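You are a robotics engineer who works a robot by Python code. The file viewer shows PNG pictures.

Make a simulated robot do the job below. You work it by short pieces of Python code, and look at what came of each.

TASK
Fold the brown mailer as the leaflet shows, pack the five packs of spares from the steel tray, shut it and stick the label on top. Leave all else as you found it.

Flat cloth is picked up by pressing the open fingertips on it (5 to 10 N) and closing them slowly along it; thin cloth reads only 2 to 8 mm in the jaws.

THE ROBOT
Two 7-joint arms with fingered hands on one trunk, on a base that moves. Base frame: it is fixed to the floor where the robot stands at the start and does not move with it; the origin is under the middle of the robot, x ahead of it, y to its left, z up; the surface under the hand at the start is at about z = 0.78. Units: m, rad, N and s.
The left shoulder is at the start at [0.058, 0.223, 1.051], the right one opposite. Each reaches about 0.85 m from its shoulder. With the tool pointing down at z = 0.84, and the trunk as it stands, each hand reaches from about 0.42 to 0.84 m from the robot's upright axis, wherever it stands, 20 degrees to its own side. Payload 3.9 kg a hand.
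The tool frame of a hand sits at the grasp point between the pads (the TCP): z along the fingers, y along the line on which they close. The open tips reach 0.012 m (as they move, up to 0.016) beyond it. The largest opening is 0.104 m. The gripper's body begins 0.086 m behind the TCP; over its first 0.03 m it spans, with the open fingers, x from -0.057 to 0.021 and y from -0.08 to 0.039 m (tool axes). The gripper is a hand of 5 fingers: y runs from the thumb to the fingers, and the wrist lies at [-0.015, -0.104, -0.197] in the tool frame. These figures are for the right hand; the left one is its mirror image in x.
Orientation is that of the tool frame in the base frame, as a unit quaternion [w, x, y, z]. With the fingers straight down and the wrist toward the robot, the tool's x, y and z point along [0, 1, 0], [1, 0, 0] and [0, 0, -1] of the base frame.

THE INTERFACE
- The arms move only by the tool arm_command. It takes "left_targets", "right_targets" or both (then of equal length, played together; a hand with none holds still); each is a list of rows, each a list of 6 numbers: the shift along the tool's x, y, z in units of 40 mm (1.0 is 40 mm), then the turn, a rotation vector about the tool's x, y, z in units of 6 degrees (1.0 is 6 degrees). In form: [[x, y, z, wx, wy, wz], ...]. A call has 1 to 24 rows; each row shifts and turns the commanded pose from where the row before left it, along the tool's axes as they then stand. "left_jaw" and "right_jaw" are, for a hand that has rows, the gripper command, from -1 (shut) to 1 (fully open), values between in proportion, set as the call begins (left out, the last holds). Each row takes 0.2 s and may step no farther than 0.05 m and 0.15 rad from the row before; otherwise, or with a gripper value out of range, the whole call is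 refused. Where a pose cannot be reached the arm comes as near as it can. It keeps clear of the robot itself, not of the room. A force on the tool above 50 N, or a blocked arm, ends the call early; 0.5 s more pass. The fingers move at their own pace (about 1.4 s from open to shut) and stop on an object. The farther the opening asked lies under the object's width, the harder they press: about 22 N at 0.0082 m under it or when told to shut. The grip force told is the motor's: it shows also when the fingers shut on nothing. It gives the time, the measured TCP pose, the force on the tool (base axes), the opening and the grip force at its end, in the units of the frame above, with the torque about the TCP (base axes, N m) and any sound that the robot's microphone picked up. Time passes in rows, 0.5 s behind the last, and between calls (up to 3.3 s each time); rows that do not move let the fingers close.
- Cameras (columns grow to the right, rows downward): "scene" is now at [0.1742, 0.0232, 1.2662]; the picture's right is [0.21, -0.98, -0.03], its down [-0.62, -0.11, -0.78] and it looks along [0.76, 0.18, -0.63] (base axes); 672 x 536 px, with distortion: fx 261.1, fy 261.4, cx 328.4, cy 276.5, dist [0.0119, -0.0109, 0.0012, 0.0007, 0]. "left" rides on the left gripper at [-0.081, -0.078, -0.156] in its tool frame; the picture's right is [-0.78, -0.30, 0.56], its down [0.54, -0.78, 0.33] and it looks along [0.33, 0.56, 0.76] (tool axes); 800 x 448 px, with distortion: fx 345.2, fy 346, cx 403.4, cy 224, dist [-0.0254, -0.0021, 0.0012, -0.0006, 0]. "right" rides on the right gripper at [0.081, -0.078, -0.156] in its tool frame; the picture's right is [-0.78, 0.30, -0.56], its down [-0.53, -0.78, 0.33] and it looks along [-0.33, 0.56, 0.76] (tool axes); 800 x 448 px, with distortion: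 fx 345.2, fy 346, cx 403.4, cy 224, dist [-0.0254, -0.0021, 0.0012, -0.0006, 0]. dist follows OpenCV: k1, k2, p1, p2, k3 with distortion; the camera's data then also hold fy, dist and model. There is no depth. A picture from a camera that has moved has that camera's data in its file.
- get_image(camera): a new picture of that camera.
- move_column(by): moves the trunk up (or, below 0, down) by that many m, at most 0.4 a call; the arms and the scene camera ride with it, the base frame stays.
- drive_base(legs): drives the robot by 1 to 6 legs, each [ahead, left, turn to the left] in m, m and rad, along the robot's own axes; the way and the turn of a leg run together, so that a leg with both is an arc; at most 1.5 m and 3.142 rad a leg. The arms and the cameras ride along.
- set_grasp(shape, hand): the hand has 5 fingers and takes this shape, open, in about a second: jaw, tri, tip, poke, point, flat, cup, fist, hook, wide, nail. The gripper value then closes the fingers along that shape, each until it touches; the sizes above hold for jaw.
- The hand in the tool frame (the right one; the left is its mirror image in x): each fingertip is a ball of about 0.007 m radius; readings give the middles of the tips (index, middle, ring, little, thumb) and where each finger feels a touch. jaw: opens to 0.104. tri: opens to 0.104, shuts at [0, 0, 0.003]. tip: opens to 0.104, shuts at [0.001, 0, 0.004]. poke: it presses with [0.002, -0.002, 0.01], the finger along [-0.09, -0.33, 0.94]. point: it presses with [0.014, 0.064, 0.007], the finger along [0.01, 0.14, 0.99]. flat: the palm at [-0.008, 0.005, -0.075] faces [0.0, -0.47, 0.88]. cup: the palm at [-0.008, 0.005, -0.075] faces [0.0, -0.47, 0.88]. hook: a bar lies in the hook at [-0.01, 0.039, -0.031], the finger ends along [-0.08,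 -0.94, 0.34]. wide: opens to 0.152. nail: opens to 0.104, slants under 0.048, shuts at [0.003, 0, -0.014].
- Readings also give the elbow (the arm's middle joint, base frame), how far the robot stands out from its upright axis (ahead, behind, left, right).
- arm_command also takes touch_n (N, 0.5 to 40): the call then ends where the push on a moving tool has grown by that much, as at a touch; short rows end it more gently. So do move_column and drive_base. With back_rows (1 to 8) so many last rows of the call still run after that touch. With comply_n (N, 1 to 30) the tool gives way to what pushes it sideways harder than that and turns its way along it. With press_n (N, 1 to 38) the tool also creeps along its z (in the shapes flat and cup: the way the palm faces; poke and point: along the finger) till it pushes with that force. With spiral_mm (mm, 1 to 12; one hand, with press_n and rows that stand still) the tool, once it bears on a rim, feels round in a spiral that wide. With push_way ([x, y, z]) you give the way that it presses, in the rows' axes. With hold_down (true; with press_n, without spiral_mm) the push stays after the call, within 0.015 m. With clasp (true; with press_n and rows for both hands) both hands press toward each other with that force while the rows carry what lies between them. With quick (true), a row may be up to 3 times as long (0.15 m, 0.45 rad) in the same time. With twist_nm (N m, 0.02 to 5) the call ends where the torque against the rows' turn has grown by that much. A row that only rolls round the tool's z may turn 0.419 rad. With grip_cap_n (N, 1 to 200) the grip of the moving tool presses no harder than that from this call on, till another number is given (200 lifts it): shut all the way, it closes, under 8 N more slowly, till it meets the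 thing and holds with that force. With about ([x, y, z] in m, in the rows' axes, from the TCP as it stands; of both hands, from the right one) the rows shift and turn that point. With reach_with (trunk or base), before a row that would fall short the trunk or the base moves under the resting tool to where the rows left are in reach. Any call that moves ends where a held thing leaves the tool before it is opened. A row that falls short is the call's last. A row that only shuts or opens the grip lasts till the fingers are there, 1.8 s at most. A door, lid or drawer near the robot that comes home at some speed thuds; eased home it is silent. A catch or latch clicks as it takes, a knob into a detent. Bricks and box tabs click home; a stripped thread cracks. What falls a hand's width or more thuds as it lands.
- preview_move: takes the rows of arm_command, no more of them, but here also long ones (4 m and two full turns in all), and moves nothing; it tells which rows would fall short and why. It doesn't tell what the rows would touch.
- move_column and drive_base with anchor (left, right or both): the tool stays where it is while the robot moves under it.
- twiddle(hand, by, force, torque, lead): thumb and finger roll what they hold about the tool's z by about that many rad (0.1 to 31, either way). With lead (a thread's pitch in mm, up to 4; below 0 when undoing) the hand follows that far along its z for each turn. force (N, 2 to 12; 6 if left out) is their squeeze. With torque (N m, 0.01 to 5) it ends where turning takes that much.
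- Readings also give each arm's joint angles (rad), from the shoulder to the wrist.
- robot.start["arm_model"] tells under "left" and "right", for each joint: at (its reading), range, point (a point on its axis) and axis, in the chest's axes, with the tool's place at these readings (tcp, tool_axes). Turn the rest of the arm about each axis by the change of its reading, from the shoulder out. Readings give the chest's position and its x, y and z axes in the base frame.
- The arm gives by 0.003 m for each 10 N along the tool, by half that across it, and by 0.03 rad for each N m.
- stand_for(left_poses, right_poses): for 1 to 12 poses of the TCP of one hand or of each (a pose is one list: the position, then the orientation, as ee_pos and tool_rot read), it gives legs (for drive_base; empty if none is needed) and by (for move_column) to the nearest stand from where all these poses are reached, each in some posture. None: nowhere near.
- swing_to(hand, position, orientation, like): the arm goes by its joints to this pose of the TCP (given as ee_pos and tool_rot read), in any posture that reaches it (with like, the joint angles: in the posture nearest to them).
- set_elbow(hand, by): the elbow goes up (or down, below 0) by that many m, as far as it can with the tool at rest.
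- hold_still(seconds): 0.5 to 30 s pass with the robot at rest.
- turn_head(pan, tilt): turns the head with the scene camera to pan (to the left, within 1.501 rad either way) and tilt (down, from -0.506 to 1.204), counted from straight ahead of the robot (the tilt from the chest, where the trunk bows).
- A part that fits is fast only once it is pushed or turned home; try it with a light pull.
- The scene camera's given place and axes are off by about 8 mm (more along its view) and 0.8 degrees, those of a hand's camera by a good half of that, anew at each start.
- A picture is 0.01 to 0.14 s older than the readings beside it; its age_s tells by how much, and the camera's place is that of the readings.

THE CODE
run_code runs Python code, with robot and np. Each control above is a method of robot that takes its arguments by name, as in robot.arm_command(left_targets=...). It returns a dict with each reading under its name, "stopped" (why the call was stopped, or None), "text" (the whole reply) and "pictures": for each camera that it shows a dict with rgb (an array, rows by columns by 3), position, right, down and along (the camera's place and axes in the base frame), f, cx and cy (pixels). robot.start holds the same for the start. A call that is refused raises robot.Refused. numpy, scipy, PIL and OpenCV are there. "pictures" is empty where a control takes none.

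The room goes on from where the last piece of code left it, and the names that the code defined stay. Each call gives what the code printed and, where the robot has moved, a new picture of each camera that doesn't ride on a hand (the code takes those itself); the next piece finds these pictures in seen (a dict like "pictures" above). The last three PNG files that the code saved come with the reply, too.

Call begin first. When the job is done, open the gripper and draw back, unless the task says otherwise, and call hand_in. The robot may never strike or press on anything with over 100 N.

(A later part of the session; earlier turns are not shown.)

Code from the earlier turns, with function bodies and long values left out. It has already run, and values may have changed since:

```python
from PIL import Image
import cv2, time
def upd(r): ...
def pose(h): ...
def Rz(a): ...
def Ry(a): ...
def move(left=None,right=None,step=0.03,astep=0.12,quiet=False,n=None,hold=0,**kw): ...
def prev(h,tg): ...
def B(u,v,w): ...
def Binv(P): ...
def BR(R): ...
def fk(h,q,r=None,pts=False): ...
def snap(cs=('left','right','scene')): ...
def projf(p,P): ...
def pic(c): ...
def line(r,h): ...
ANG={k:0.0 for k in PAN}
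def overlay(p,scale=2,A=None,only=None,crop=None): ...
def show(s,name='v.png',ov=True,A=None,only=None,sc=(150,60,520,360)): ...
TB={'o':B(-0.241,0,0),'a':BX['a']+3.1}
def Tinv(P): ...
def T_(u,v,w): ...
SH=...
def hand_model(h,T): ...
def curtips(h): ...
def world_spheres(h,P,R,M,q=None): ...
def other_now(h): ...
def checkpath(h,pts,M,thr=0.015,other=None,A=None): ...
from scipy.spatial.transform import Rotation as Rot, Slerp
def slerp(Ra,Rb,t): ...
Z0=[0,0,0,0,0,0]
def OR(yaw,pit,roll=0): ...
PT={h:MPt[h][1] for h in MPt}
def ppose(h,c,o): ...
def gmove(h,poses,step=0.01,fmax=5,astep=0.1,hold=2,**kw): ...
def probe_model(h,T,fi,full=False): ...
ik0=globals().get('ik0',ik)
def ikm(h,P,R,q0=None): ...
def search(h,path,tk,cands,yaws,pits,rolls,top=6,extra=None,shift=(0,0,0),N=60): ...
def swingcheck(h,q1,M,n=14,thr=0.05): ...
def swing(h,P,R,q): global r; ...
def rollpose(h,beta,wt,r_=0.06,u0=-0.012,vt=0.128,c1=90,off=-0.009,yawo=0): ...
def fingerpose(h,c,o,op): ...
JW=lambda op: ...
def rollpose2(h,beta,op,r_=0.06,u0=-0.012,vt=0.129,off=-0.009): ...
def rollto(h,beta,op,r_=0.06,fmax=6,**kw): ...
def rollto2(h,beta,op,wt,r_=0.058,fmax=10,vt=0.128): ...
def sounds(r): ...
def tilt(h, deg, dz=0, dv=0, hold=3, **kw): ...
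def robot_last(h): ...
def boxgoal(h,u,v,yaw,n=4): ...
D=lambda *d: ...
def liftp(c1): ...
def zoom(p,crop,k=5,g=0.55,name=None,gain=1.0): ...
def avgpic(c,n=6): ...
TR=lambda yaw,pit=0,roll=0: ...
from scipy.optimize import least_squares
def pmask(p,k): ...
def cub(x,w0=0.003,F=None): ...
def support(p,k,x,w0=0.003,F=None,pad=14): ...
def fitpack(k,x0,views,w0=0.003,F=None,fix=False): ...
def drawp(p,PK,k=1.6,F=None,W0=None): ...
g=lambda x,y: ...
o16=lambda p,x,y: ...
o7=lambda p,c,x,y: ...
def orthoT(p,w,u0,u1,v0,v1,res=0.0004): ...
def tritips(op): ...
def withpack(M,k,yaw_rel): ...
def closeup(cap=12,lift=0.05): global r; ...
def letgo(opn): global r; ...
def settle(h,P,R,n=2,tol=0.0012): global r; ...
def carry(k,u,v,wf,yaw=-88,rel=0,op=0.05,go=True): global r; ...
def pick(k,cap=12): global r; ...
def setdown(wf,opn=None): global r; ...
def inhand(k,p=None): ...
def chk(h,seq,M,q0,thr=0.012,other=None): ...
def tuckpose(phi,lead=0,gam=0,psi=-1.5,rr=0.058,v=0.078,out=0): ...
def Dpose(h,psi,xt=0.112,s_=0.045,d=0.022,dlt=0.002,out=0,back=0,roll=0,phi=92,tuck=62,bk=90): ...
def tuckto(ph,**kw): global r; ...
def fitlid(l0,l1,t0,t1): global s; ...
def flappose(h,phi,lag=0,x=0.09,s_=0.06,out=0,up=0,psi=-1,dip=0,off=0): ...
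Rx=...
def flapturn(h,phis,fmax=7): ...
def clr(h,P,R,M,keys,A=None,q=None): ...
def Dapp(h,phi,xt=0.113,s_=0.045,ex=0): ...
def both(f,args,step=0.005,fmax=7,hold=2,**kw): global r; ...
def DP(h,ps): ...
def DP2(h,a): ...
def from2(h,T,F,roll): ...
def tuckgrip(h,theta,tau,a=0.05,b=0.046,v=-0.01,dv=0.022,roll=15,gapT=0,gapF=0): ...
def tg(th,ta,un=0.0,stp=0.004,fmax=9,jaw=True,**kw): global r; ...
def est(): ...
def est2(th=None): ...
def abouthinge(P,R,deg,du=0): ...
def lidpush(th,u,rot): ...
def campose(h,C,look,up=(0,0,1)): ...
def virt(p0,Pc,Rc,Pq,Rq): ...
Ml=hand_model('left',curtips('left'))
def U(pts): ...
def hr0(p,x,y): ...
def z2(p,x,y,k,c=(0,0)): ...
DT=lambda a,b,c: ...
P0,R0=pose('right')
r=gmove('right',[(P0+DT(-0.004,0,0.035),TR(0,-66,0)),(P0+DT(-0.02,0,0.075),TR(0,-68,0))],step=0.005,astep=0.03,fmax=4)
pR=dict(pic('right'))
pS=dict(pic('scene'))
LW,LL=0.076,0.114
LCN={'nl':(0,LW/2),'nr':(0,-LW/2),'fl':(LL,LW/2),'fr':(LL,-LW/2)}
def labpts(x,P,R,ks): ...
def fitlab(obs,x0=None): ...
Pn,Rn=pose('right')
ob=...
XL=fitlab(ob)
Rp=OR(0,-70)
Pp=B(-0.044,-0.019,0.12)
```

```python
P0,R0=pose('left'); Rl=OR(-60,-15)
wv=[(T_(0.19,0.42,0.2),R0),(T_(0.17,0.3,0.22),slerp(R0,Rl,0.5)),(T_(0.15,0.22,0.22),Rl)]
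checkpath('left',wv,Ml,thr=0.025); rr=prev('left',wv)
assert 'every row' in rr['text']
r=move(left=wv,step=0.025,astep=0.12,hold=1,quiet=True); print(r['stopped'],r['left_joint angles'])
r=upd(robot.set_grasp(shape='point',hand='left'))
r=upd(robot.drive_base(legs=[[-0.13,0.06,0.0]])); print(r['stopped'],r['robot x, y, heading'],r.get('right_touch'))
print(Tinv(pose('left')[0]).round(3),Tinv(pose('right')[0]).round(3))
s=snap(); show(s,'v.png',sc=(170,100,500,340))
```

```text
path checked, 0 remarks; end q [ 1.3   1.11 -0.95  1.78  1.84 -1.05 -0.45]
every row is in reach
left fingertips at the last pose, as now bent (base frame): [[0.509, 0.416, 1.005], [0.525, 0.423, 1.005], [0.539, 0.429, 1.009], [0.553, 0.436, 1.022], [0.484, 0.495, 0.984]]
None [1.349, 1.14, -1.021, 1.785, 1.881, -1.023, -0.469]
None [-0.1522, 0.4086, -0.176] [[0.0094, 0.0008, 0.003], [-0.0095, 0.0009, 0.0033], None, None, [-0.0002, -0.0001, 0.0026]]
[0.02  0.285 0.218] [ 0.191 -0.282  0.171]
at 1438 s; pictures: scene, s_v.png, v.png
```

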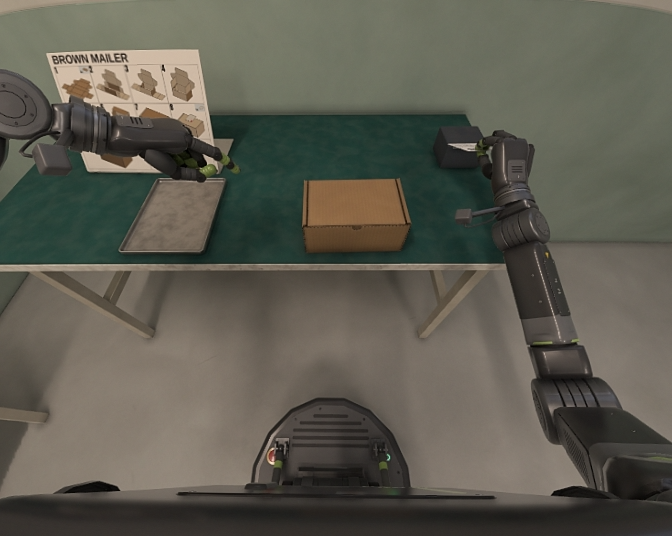

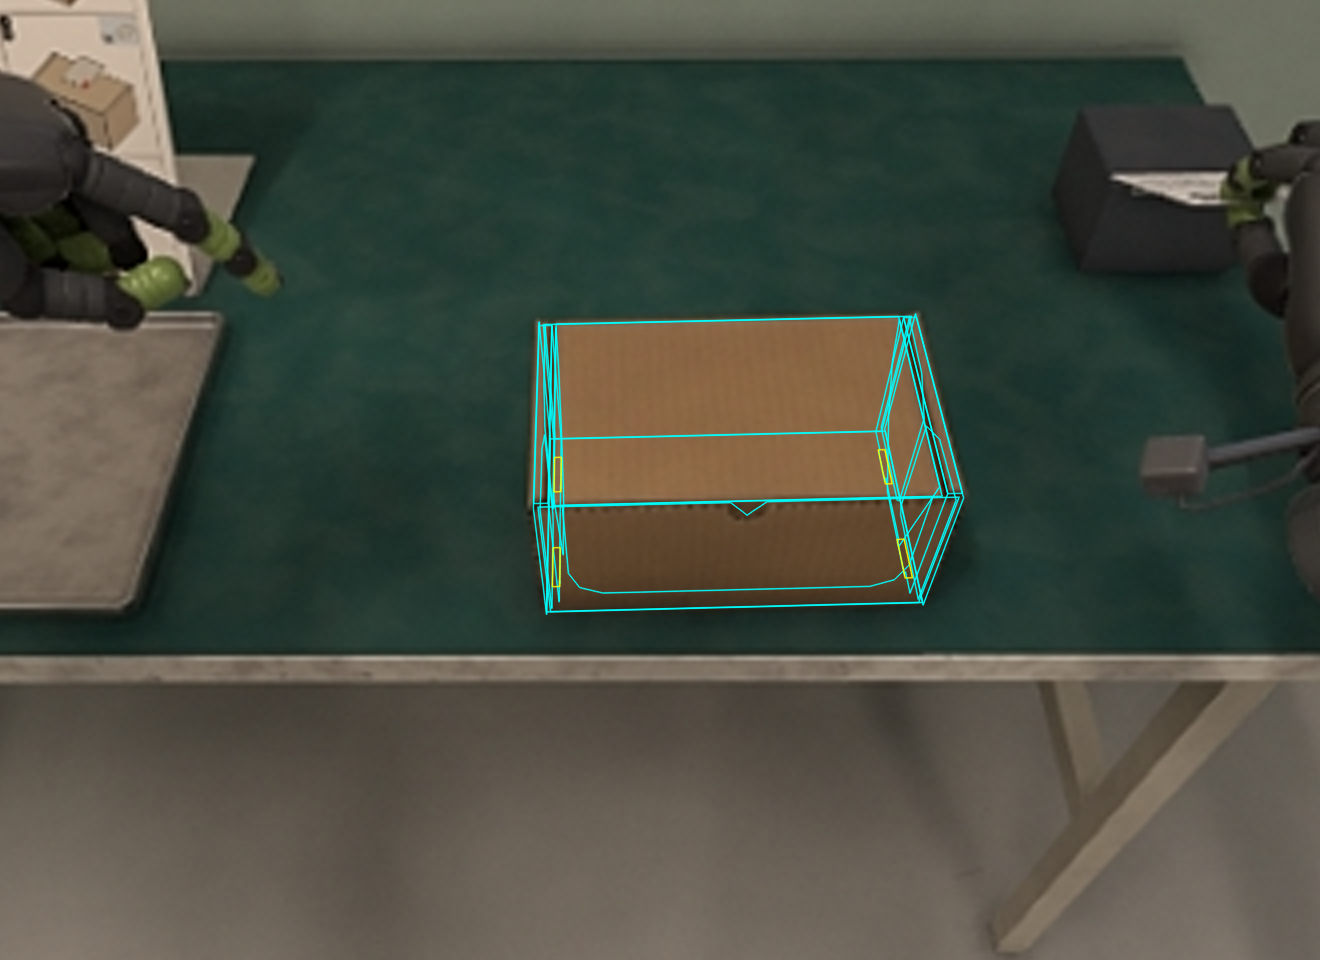

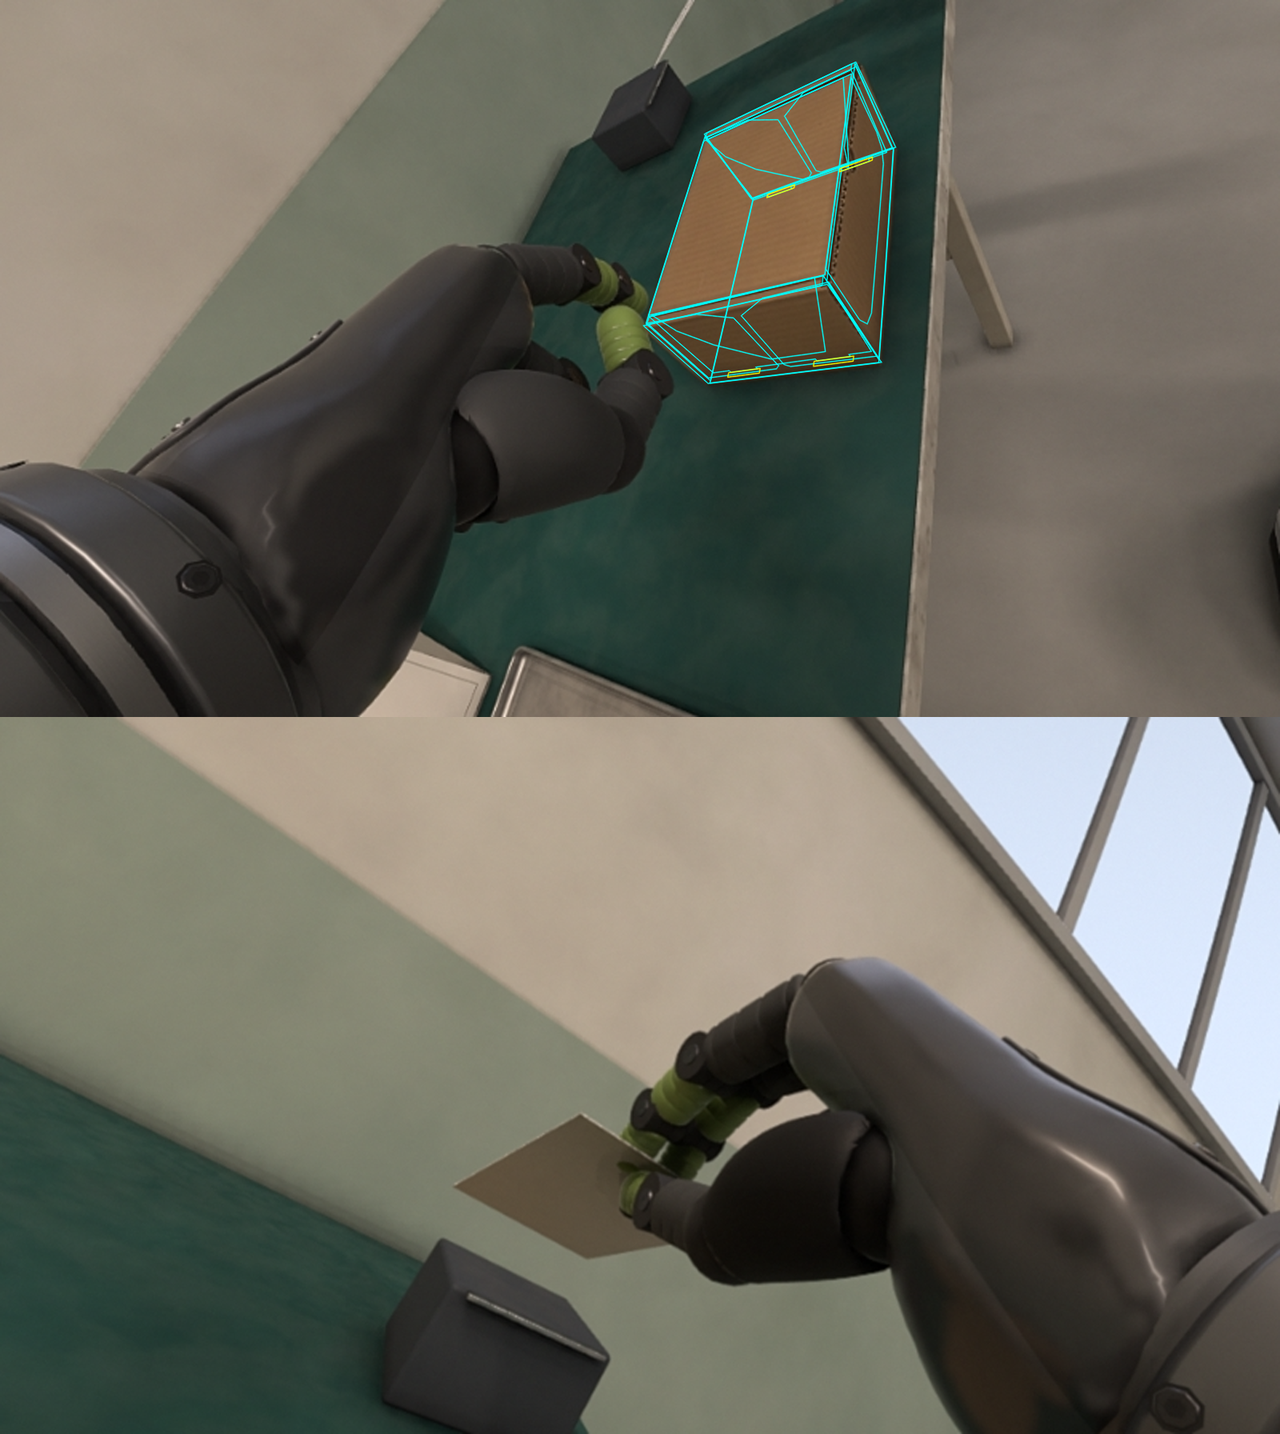

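```python
def labpose(tilt=21,ufar=0.057,v=-0.019,wfar=0.097,yaw=0,roll=0,x=None):
    x=XL if x is None else x
    Rl=labpts(x,np.zeros(3),np.eye(3),['nl'])[1]
    Rw=BR(Rz(yaw)@Ry(tilt)@Rx(roll)); o=B(ufar,v,wfar)-Rw@np.array([LL,0,0])
    R=Rw@Rl.T; return o-R@x[:3],R
Mh=hand_model('right',curtips('right')); ANG.update(lid=91,back=89.5)
q=chk('right',[('set',labpose(),ANG)],Mh,r['right_joint angles'],thr=0.03)
q=chk('right',[('open',labpose(),ANG)],hand_model('right',tritips(0.012)),q,thr=0.03)
P0,R0=pose('right'); hov=labpose(wfar=0.109)
wv=[(T_(0.12,-0.15,0.2),slerp(R0,hov[1],0.5)),(hov[0]+D(0,0,0.04),hov[1]),hov]
checkpath('right',wv,Mh,thr=0.02,other=other_now('left')); rr=prev('right',wv+[labpose(),(labpose()[0]+D(-0.05,0,0.0),hov[1])])
Mp=hand_model('left',curtips('left')); print(r['left_fingertips'])
oh=world_spheres('right',*labpose(),Mh,q)
for o in ((-60,-15,0),(-75,-15,0),(-75,-25,0)):
    Pl,Rl_=ppose('left',B(0.047,-0.019,0.1075),o); chk('left',[(o,(Pl,Rl_),ANG)],Mp,r['left_joint angles'],thr=0.025,other=oh)
```

```text
set [ 0.19  0.08 -0.51  1.88 -1.43 -0.51  1.4 ]  thumb2/front:13 thumb2/lid:14 thumb2/tuck:15 thumb3/lid:16 thumb3/front:17 thumb3/tuck:18 thumb1/front:20
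  open [ 0.19  0.08 -0.51  1.88 -1.43 -0.51  1.4 ]  thumb2/front:6 thumb2/lid:6 thumb3/lid:8 thumb2/tuck:8 thumb3/front:9 thumb3/tuck:10 thumb1/front:18
path checked, 0 remarks; end q [ 0.11 -0.14 -0.33  1.91 -1.4  -0.27  1.19]
every row is in reach
right fingertips at the last pose, as now bent (base frame): [[0.339, 0.251, 0.919], [0.337, 0.234, 0.919], [0.267, 0.228, 0.932], [0.259, 0.217, 0.932], [0.334, 0.243, 0.909]]
[[-0.0134, 0.0632, 0.0002], [0.0091, -0.0069, -0.0569], [0.0249, -0.0102, -0.0637], [0.0372, -0.01, -0.0671], [-0.0177, 0.0308, -0.0267]]
  (-60, -15, 0) [ 1.33  0.4  -1.26  1.25  1.47 -0.75 -0.31]  index3/lid:2 thumb2/lid:9 thumb3/lid:11 index2/lid:16 middle1/lid:20 middle2/lid:21 middle3/lid:22
  (-75, -15, 0) [ 1.35  0.27 -1.16  0.91  1.8  -0.97 -0.9 ]  index3/lid:2 thumb2/lid:9 thumb3/lid:11 index2/lid:16 middle1/lid:20 middle2/lid:21 middle3/lid:21
  (-75, -25, 0) [ 1.23  0.29 -1.05  0.92  1.9  -0.9  -1.07]  thumb2/lid:-2 thumb3/lid:-0 index3/lid:1 middle2/lid:7 middle3/lid:8 thumb1/lid:10 middle1/lid:11
at 1438 s; pictures: scene
```

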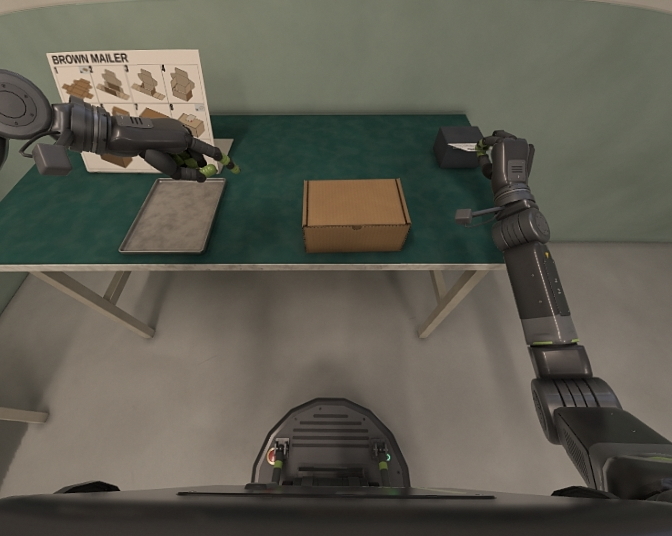

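```python
r=move(right=wv,step=0.018,astep=0.1,hold=1,quiet=True); print(r['stopped'],settle('right',*hov),r['right_joint angles'],r.get('right_touch'))
OP=(-75,-4,0); Pl,Rl_=ppose('left',B(0.047,-0.019,0.1075),OP); chk('left',[(OP,(Pl,Rl_),ANG)],Mp,r['left_joint angles'],thr=0.025,other=oh)
wl=[(ppose('left',B(0.03,0.1,0.2),OP)),ppose('left',B(0.047,0.03,0.165),OP)]
checkpath('left',wl,Mp,thr=0.025,other=other_now('right')); rr=prev('left',wl+[(Pl,Rl_)])
assert 'every row' in rr['text']
r=move(left=wl,step=0.02,astep=0.1,hold=1,quiet=True); print(r['stopped'],settle('left',*wl[-1]),r['left_joint angles'])
def ovl(p,k,crop,x=None):
    im=overlay(p,k,None,['lid','sL','sR','front'])
    Q=labpts(XL if x is None else x,*pose('right'),['nl','fl','fr','nr'])[0]; uv=(projf(p,Q)[0]+.5)*k-.5
    cv2.polylines(im,[(uv*8).astype(np.int32)],True,(255,0,0),1,cv2.LINE_AA,3)
    return im[crop[1]*k:crop[3]*k,crop[0]*k:crop[2]*k]
s=snap(); Image.fromarray(ovl(s['scene'],9,(285,150,435,270))).save('a.png'); Image.fromarray(np.vstack([ovl(s['left'],2,(0,0,800,448)),ovl(s['right'],2,(0,0,800,448))])).save('b.png')
```

```text
None [ 0.0003 -0.0013  0.0001] [0.284, 0.206, -0.634, 1.918, -1.299, -0.668, 1.379] [[0.0093, 0.0012, 0.0029], [-0.0079, 0.0011, 0.0033], None, None, [0.0006, -0.0004, 0.0027]]
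  (-75, -4, 0) [ 1.46  0.19 -1.25  0.81  1.72 -1.1  -0.79]  index3/lid:2 index2/lid:17 thumb2/lid:21 index3/back:22 thumb3/lid:22
path checked, 0 remarks; end q [ 1.53  0.3  -1.2   0.9   1.75 -1.21 -0.77]
every row is in reach
left fingertips at the last pose, as now bent (base frame): [[0.472, 0.227, 0.886], [0.485, 0.303, 0.938], [0.5, 0.308, 0.944], [0.512, 0.31, 0.948], [0.463, 0.259, 0.911]]
None [ 0.0001 -0.0004  0.0016] [1.531, 0.305, -1.187, 0.918, 1.73, -1.22, -0.754]
at 1450 s; pictures: scene, a.png, b.png
```

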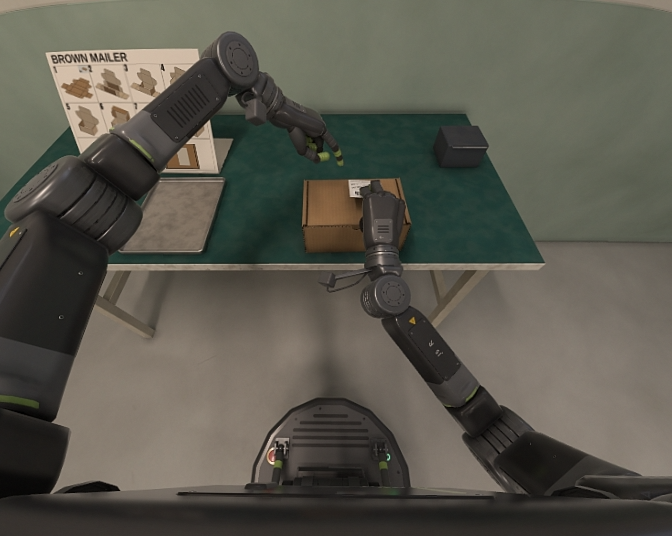

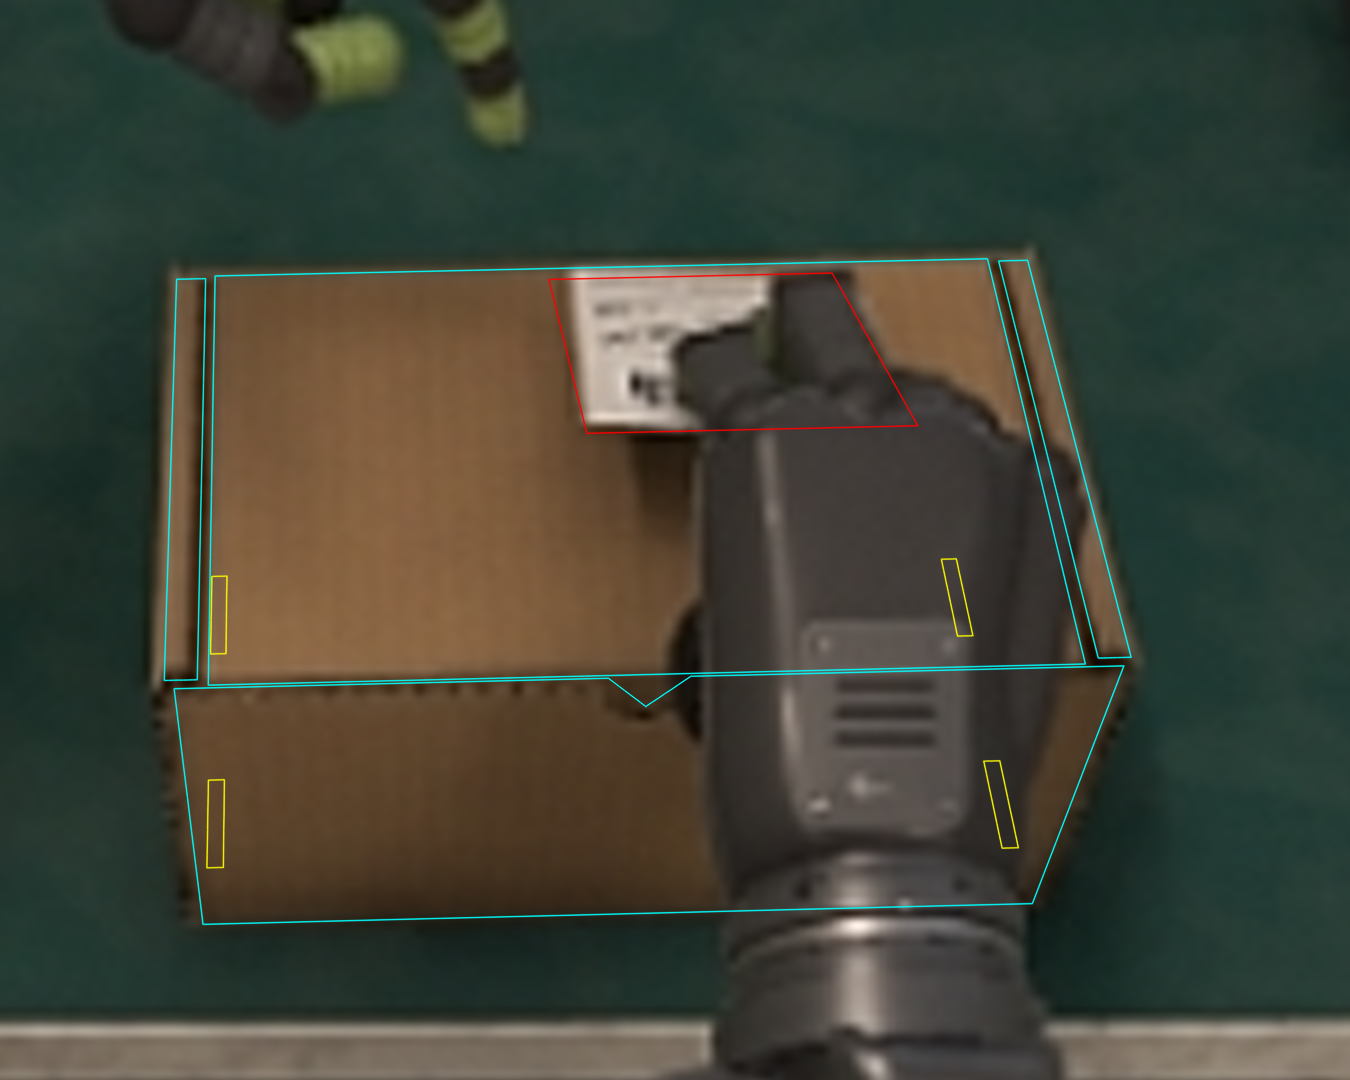

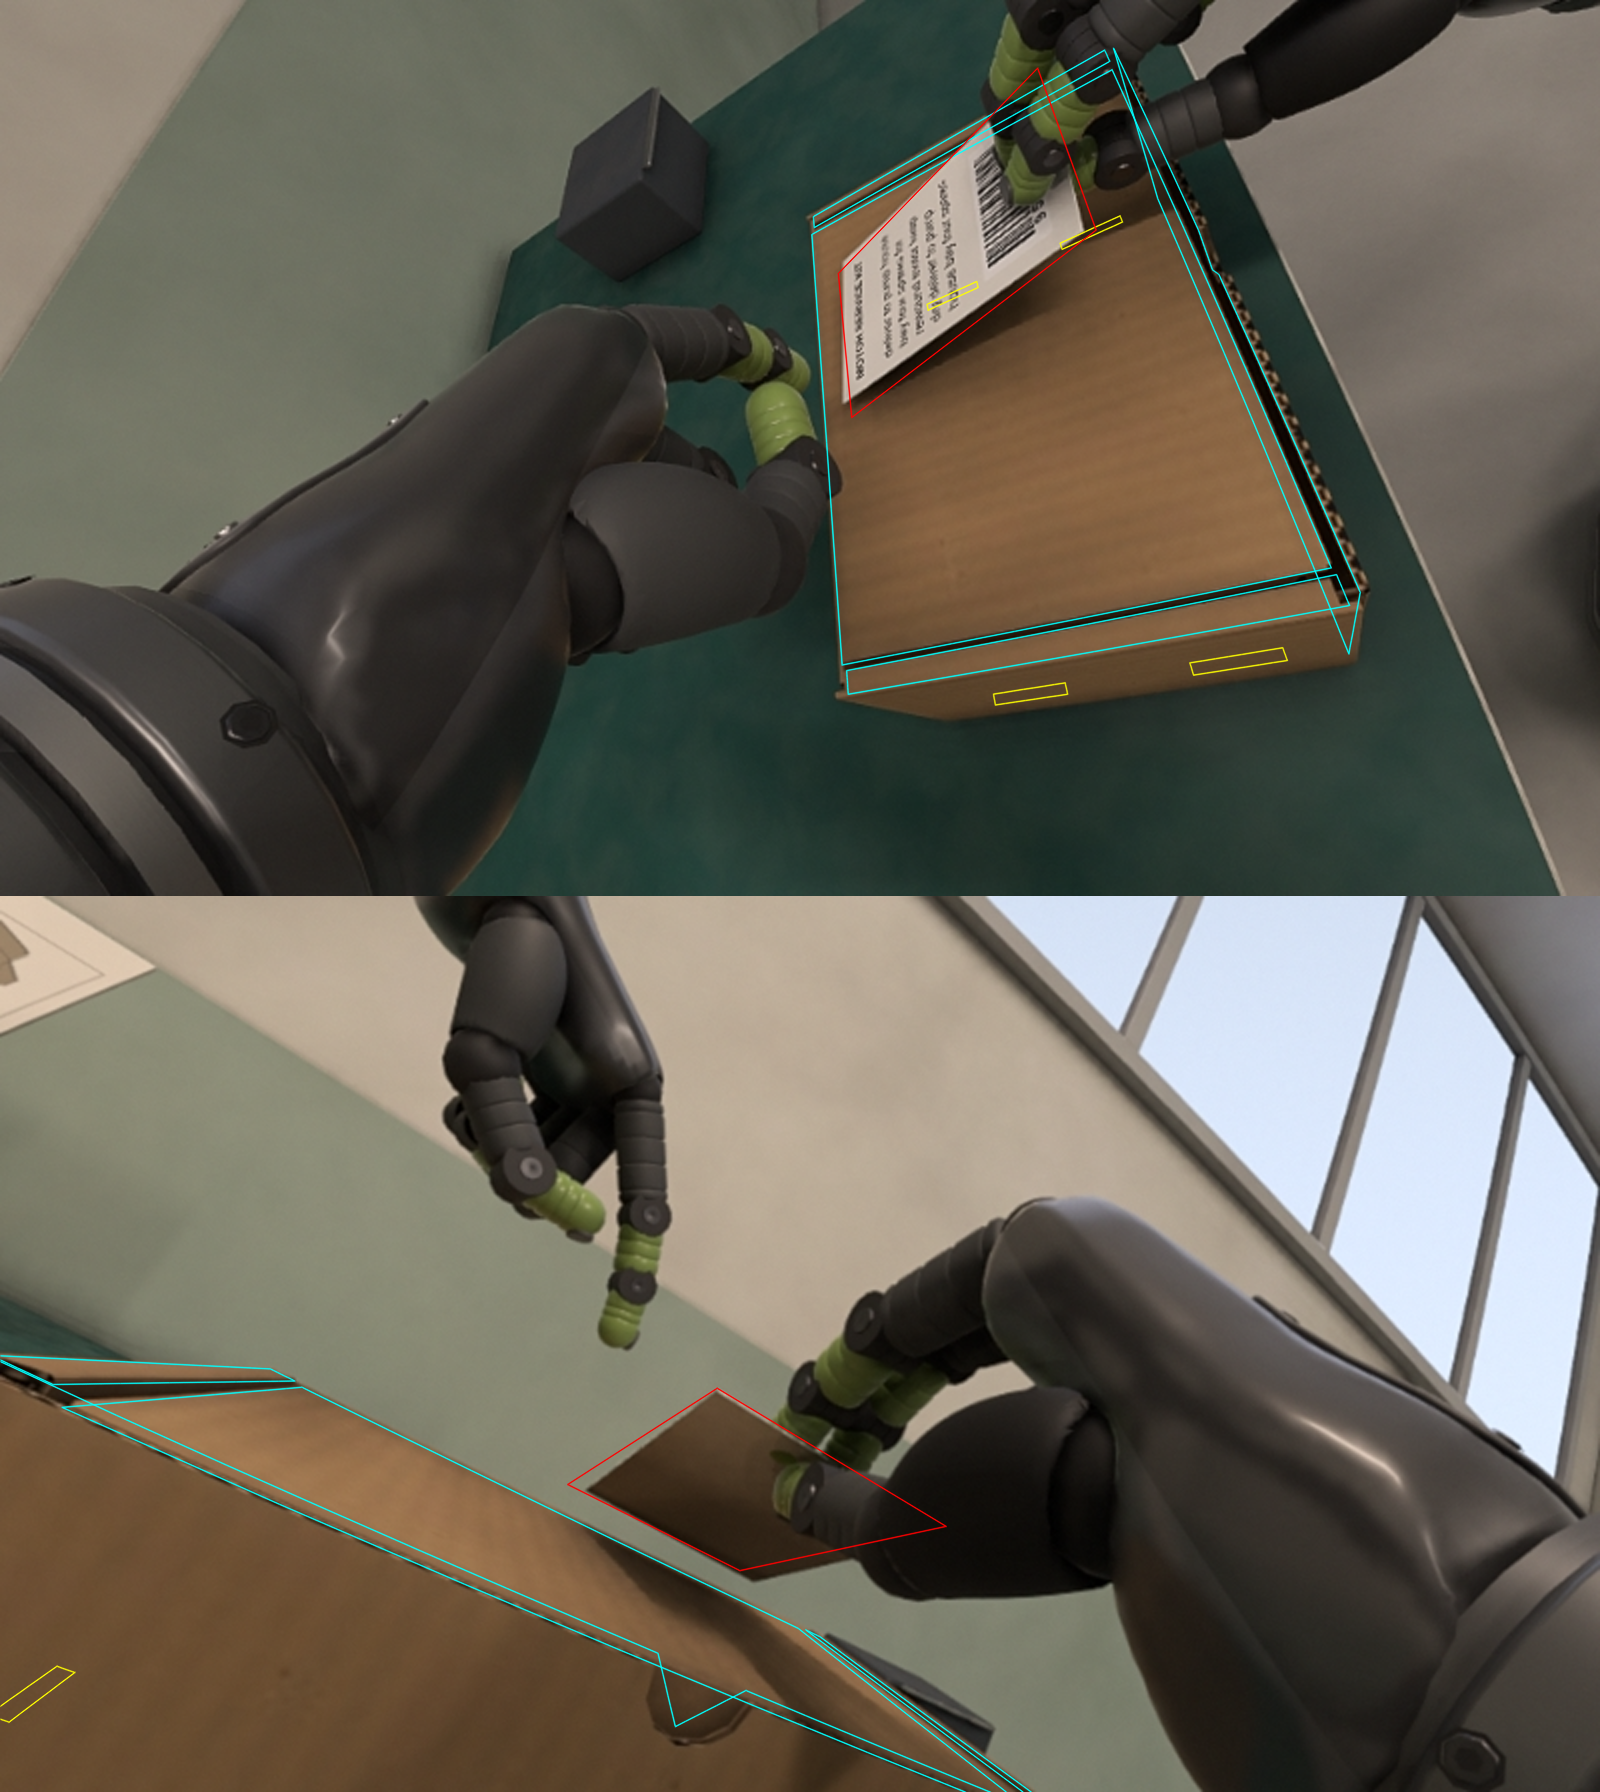

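```python
Pn,Rn=pose('right')
def OB(p,d,k,c=(0,0)): return [(p,Pn,Rn,n,*z2(p,*xy,k,c)[1:]) for n,xy in d.items()]
ob=OB(s['left'],{'fl':(843,404),'fr':(842,262),'nl':(1085,230)},2)+OB(s['right'],{'nl':(718,496),'fl':(586,595),'fr':(752,685)},2)+OB(s['scene'],{'fl':(567,268),'nl':(584,428)},9,(285,150))
XL=fitlab(ob,XL)
print([Binv(x).round(4) for x in labpts(XL,Pn,Rn,['nl','fl','fr','nr'])[0]])
hov=labpose(wfar=0.103,ufar=0.0575)
r=move(right=[hov],step=0.003,astep=0.02,hold=1,quiet=True); print(settle('right',*hov,tol=0.0008))
wl2=ppose('left',B(0.047,-0.019,0.135),OP)
r=move(left=[ppose('left',B(0.047,-0.015,0.16),OP),wl2],step=0.012,hold=1,quiet=True); print(settle('left',*wl2))
s=snap(); print([Binv(x).round(4) for x in labpts(XL,*pose('right'),['nl','fl','fr','nr'])[0]])
Image.fromarray(ovl(s['scene'],9,(285,150,435,270))).save('a.png'); Image.fromarray(np.vstack([ovl(s['left'],2,(0,0,800,448)),ovl(s['right'],2,(0,0,800,448))])).save('b.png')
```

```text
lab [-0.0014  0.0004 -0.0086] [ 0.8  1.3 -2.2] res [ 0.2  0.1 -0.3 -0.1 -0.3  0.2  0.2 -0.4 -0.9 -0.3  0.7 -0.   0.8  0.2
  0.9 -0.4  1.  -0.1  0.   0. ]
[array([-0.0472,  0.0152,  0.1497]), array([0.0592, 0.0096, 0.1091]), array([ 0.0546, -0.0663,  0.1075]), array([-0.0518, -0.0607,  0.1481])]
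[ 0.0006 -0.0018 -0.0007]
[ 0.0006  0.     -0.0006]
[array([-0.048 ,  0.0172,  0.1436]), array([0.0584, 0.0166, 0.1028]), array([ 0.058 , -0.0593,  0.1027]), array([-0.0484, -0.0588,  0.1435])]
at 1458 s; pictures: scene, a.png, b.png
```

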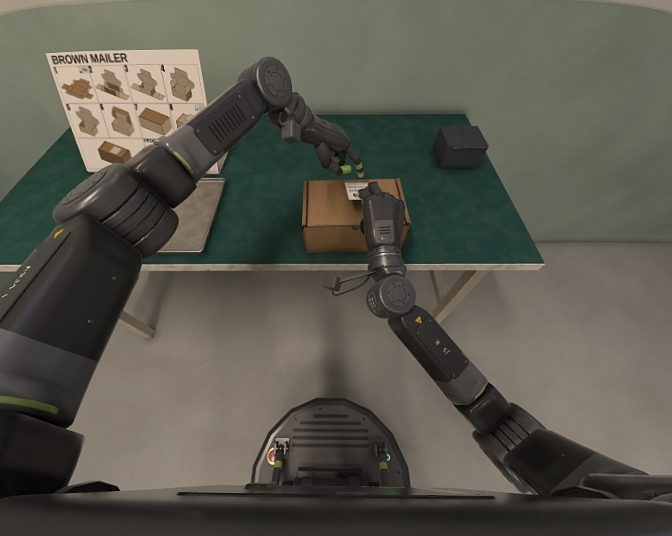

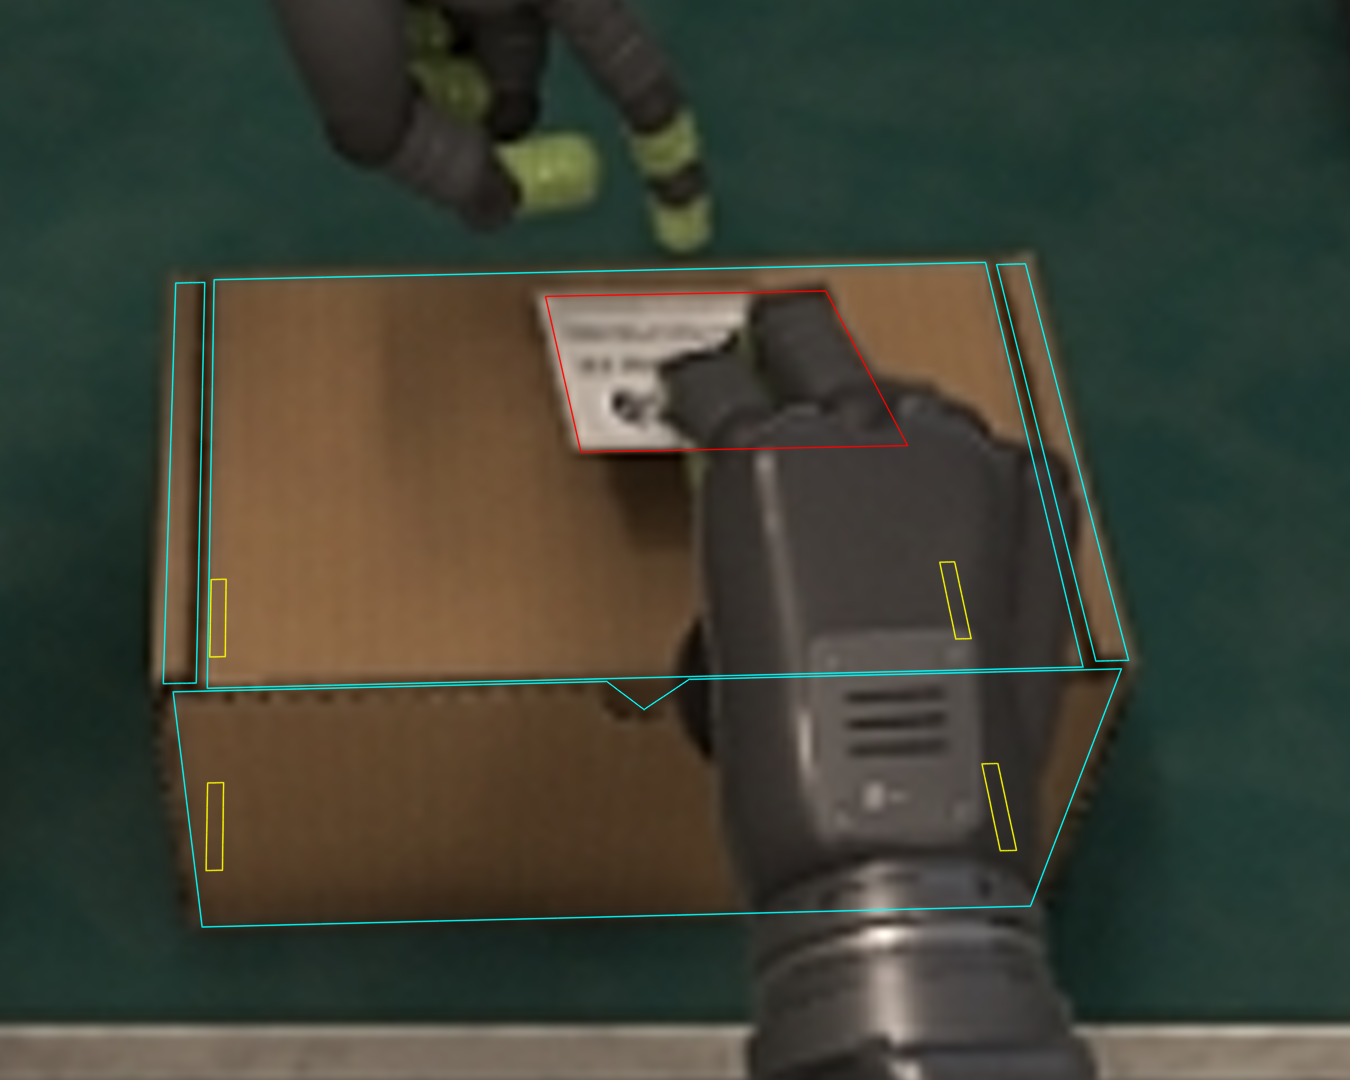

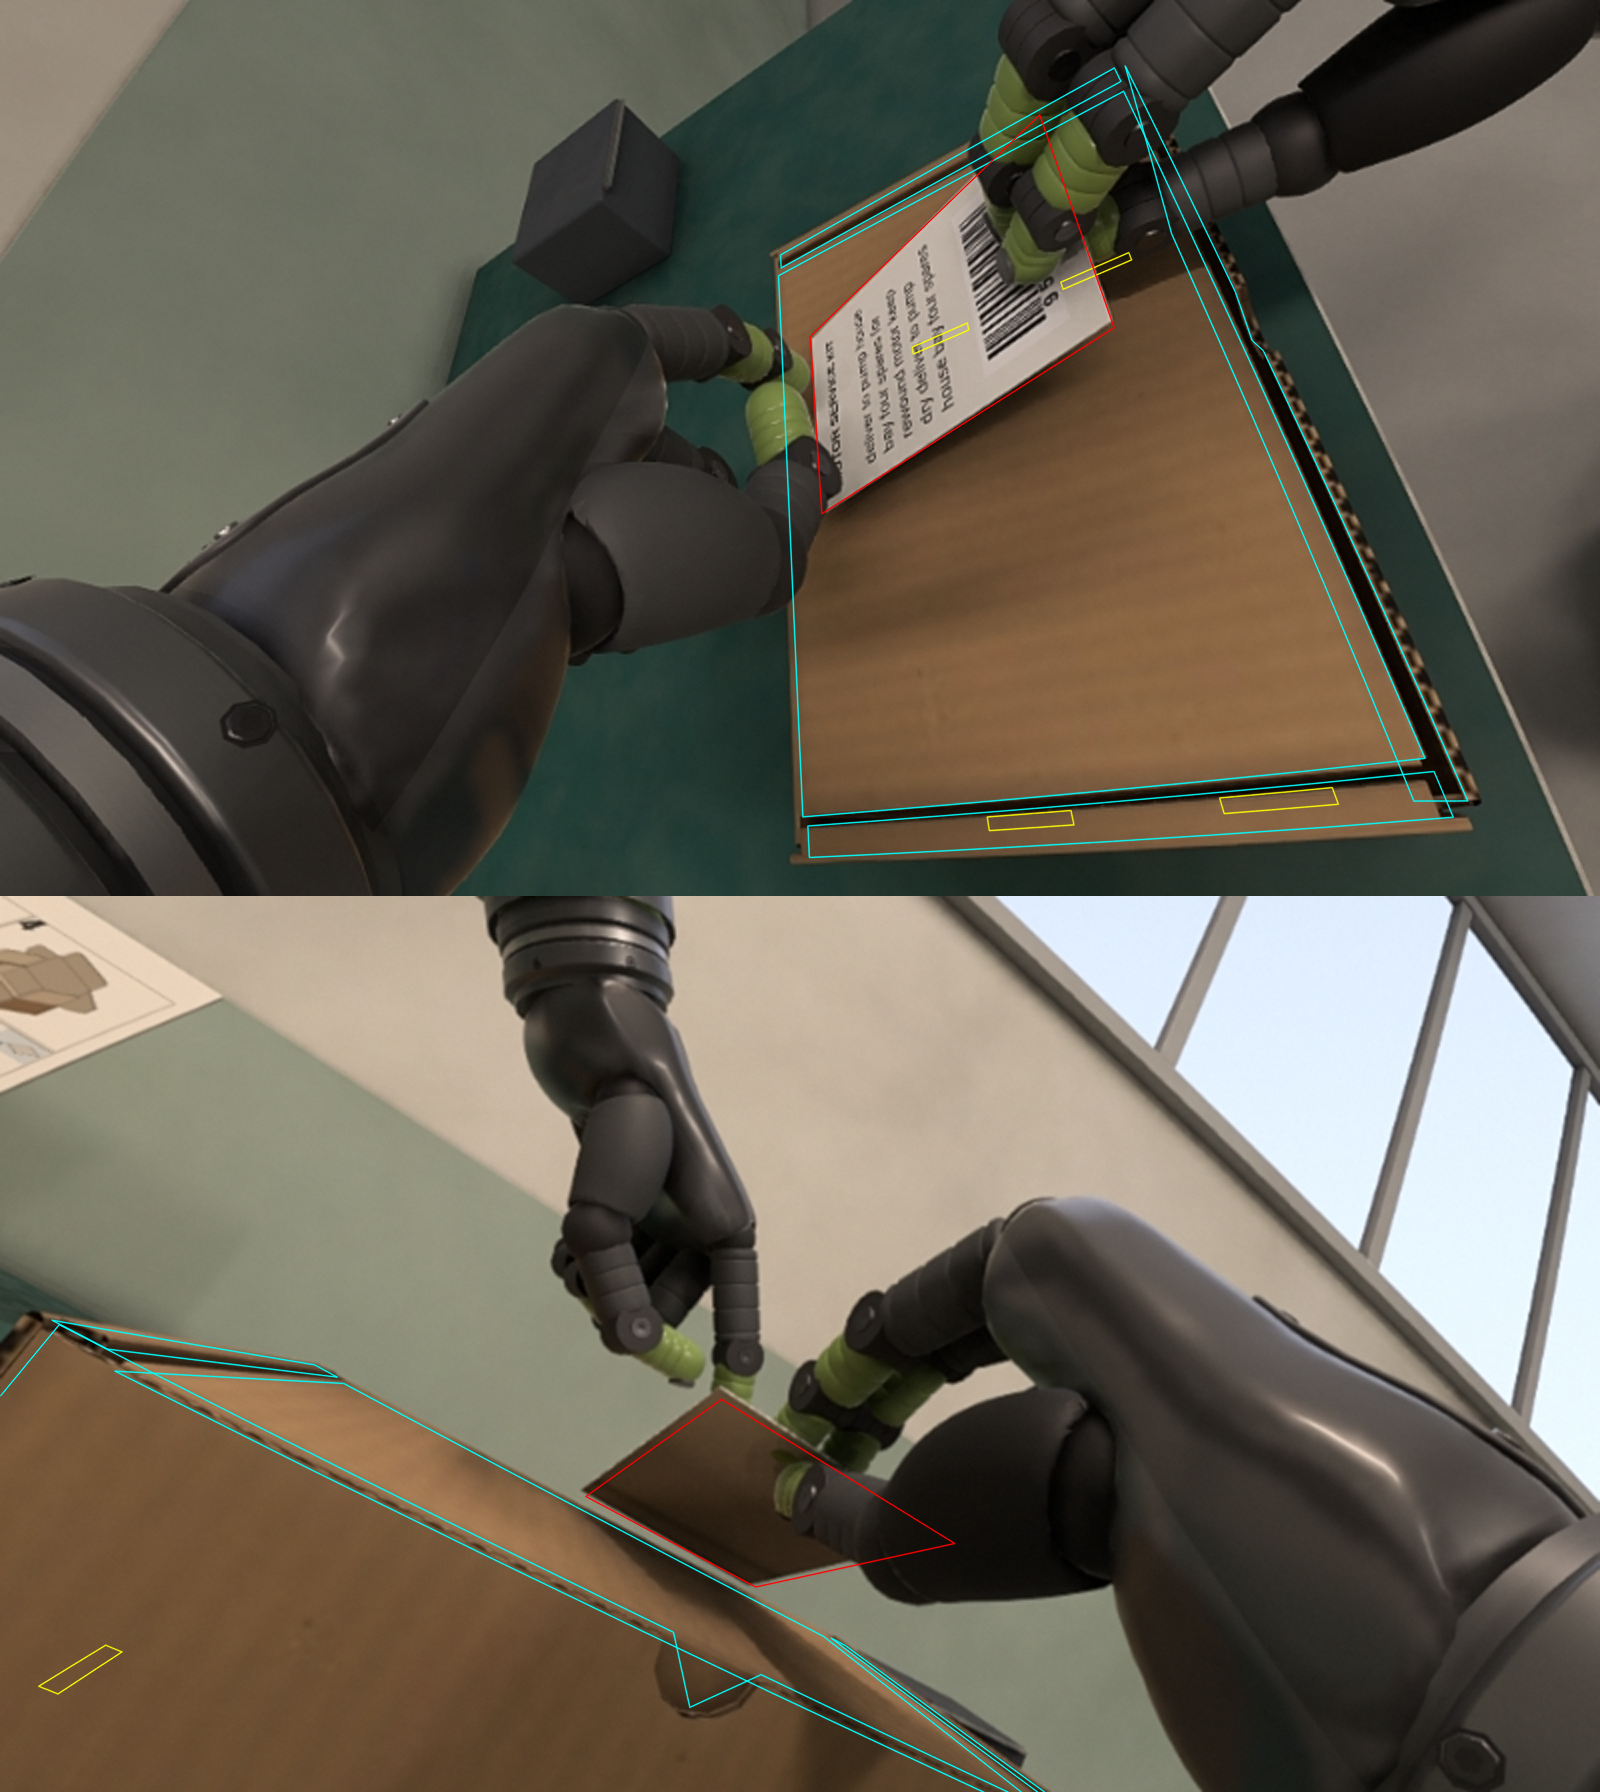

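```python
P0,R0=pose('right')
r=gmove('right',[(P0+D(-0.0008,0.0018,-0.002),R0),(P0+D(-0.0008,0.0018,-0.0085),R0)],step=0.002,fmax=2.5)
print([Binv(x).round(4) for x in labpts(XL,*pose('right'),['nl','fl','fr','nr'])[0]])
r=gmove('left',[ppose('left',B(0.049,-0.019,0.114),OP)],step=0.006,fmax=2)
r=gmove('left',[ppose('left',B(0.049,-0.019,0.1035),OP)],step=0.0015,fmax=1.5)
r=upd(robot.arm_command(left_targets=[Z0]*5,press_n=2.5,hold_down=True)); line(r,'left'); line(r,'right'); print(sounds(r))
s=snap(); Image.fromarray(ovl(s['scene'],9,(285,150,435,270))).save('a.png'); Image.fromarray(np.vstack([ovl(s['left'],2,(0,0,800,448)),ovl(s['right'],2,(0,0,800,448))])).save('b.png')
```

```text
ok  idx [-0.0375 -0.0065  0.1382] thb [-0.041 -0.015  0.127] Fbox [-0.7 -0.6  0.3] touch [0, 1, 4] []
[array([-0.0498,  0.0205,  0.1366]), array([0.0567, 0.0205, 0.0958]), array([ 0.0566, -0.0555,  0.0957]), array([-0.0498, -0.0555,  0.1365])]
ok  idx [ 0.0498 -0.0153  0.1158] thb [0.037 0.017 0.14 ] Fbox [ 0.6  0.4 -0.1] touch [] []
stop stopped in row 8 (left hand): the force on the tool changed by as much as was asked; the commanded pose now lies on the row's line, as far along as the tool got idx [ 0.049  -0.0185  0.1078] thb [0.036 0.014 0.132] Fbox [ 0.3 -0.2  1.2] touch [0] []
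l tcp [0.0457 0.0463 0.1025] idx [ 0.049  -0.0187  0.1077] thb [0.0362 0.0138 0.1313] F [0.7 0.6 2. ]  {'left_still pressing with': 2.5, 'left_touch': [[-0.0165, 0.0633, 0.005], None, None, None, None], 'stops so far': '1, the hardest at 52 N'}
r tcp [-0.0431 -0.0158  0.1336] idx [-0.0387 -0.0065  0.1385] thb [-0.0426 -0.0154  0.1274] F [-0.1 -0.2 -0.1]  {'right_touch': [[0.0095, 0.0006, 0.0022], [-0.0081, -0.0003, 0.0027], None, None, [0.0009, -0.0003, 0.0029]], 'stops so far': '1, the hardest at 52 N'}
[]
at 1465 s; pictures: scene, a.png, b.png
```

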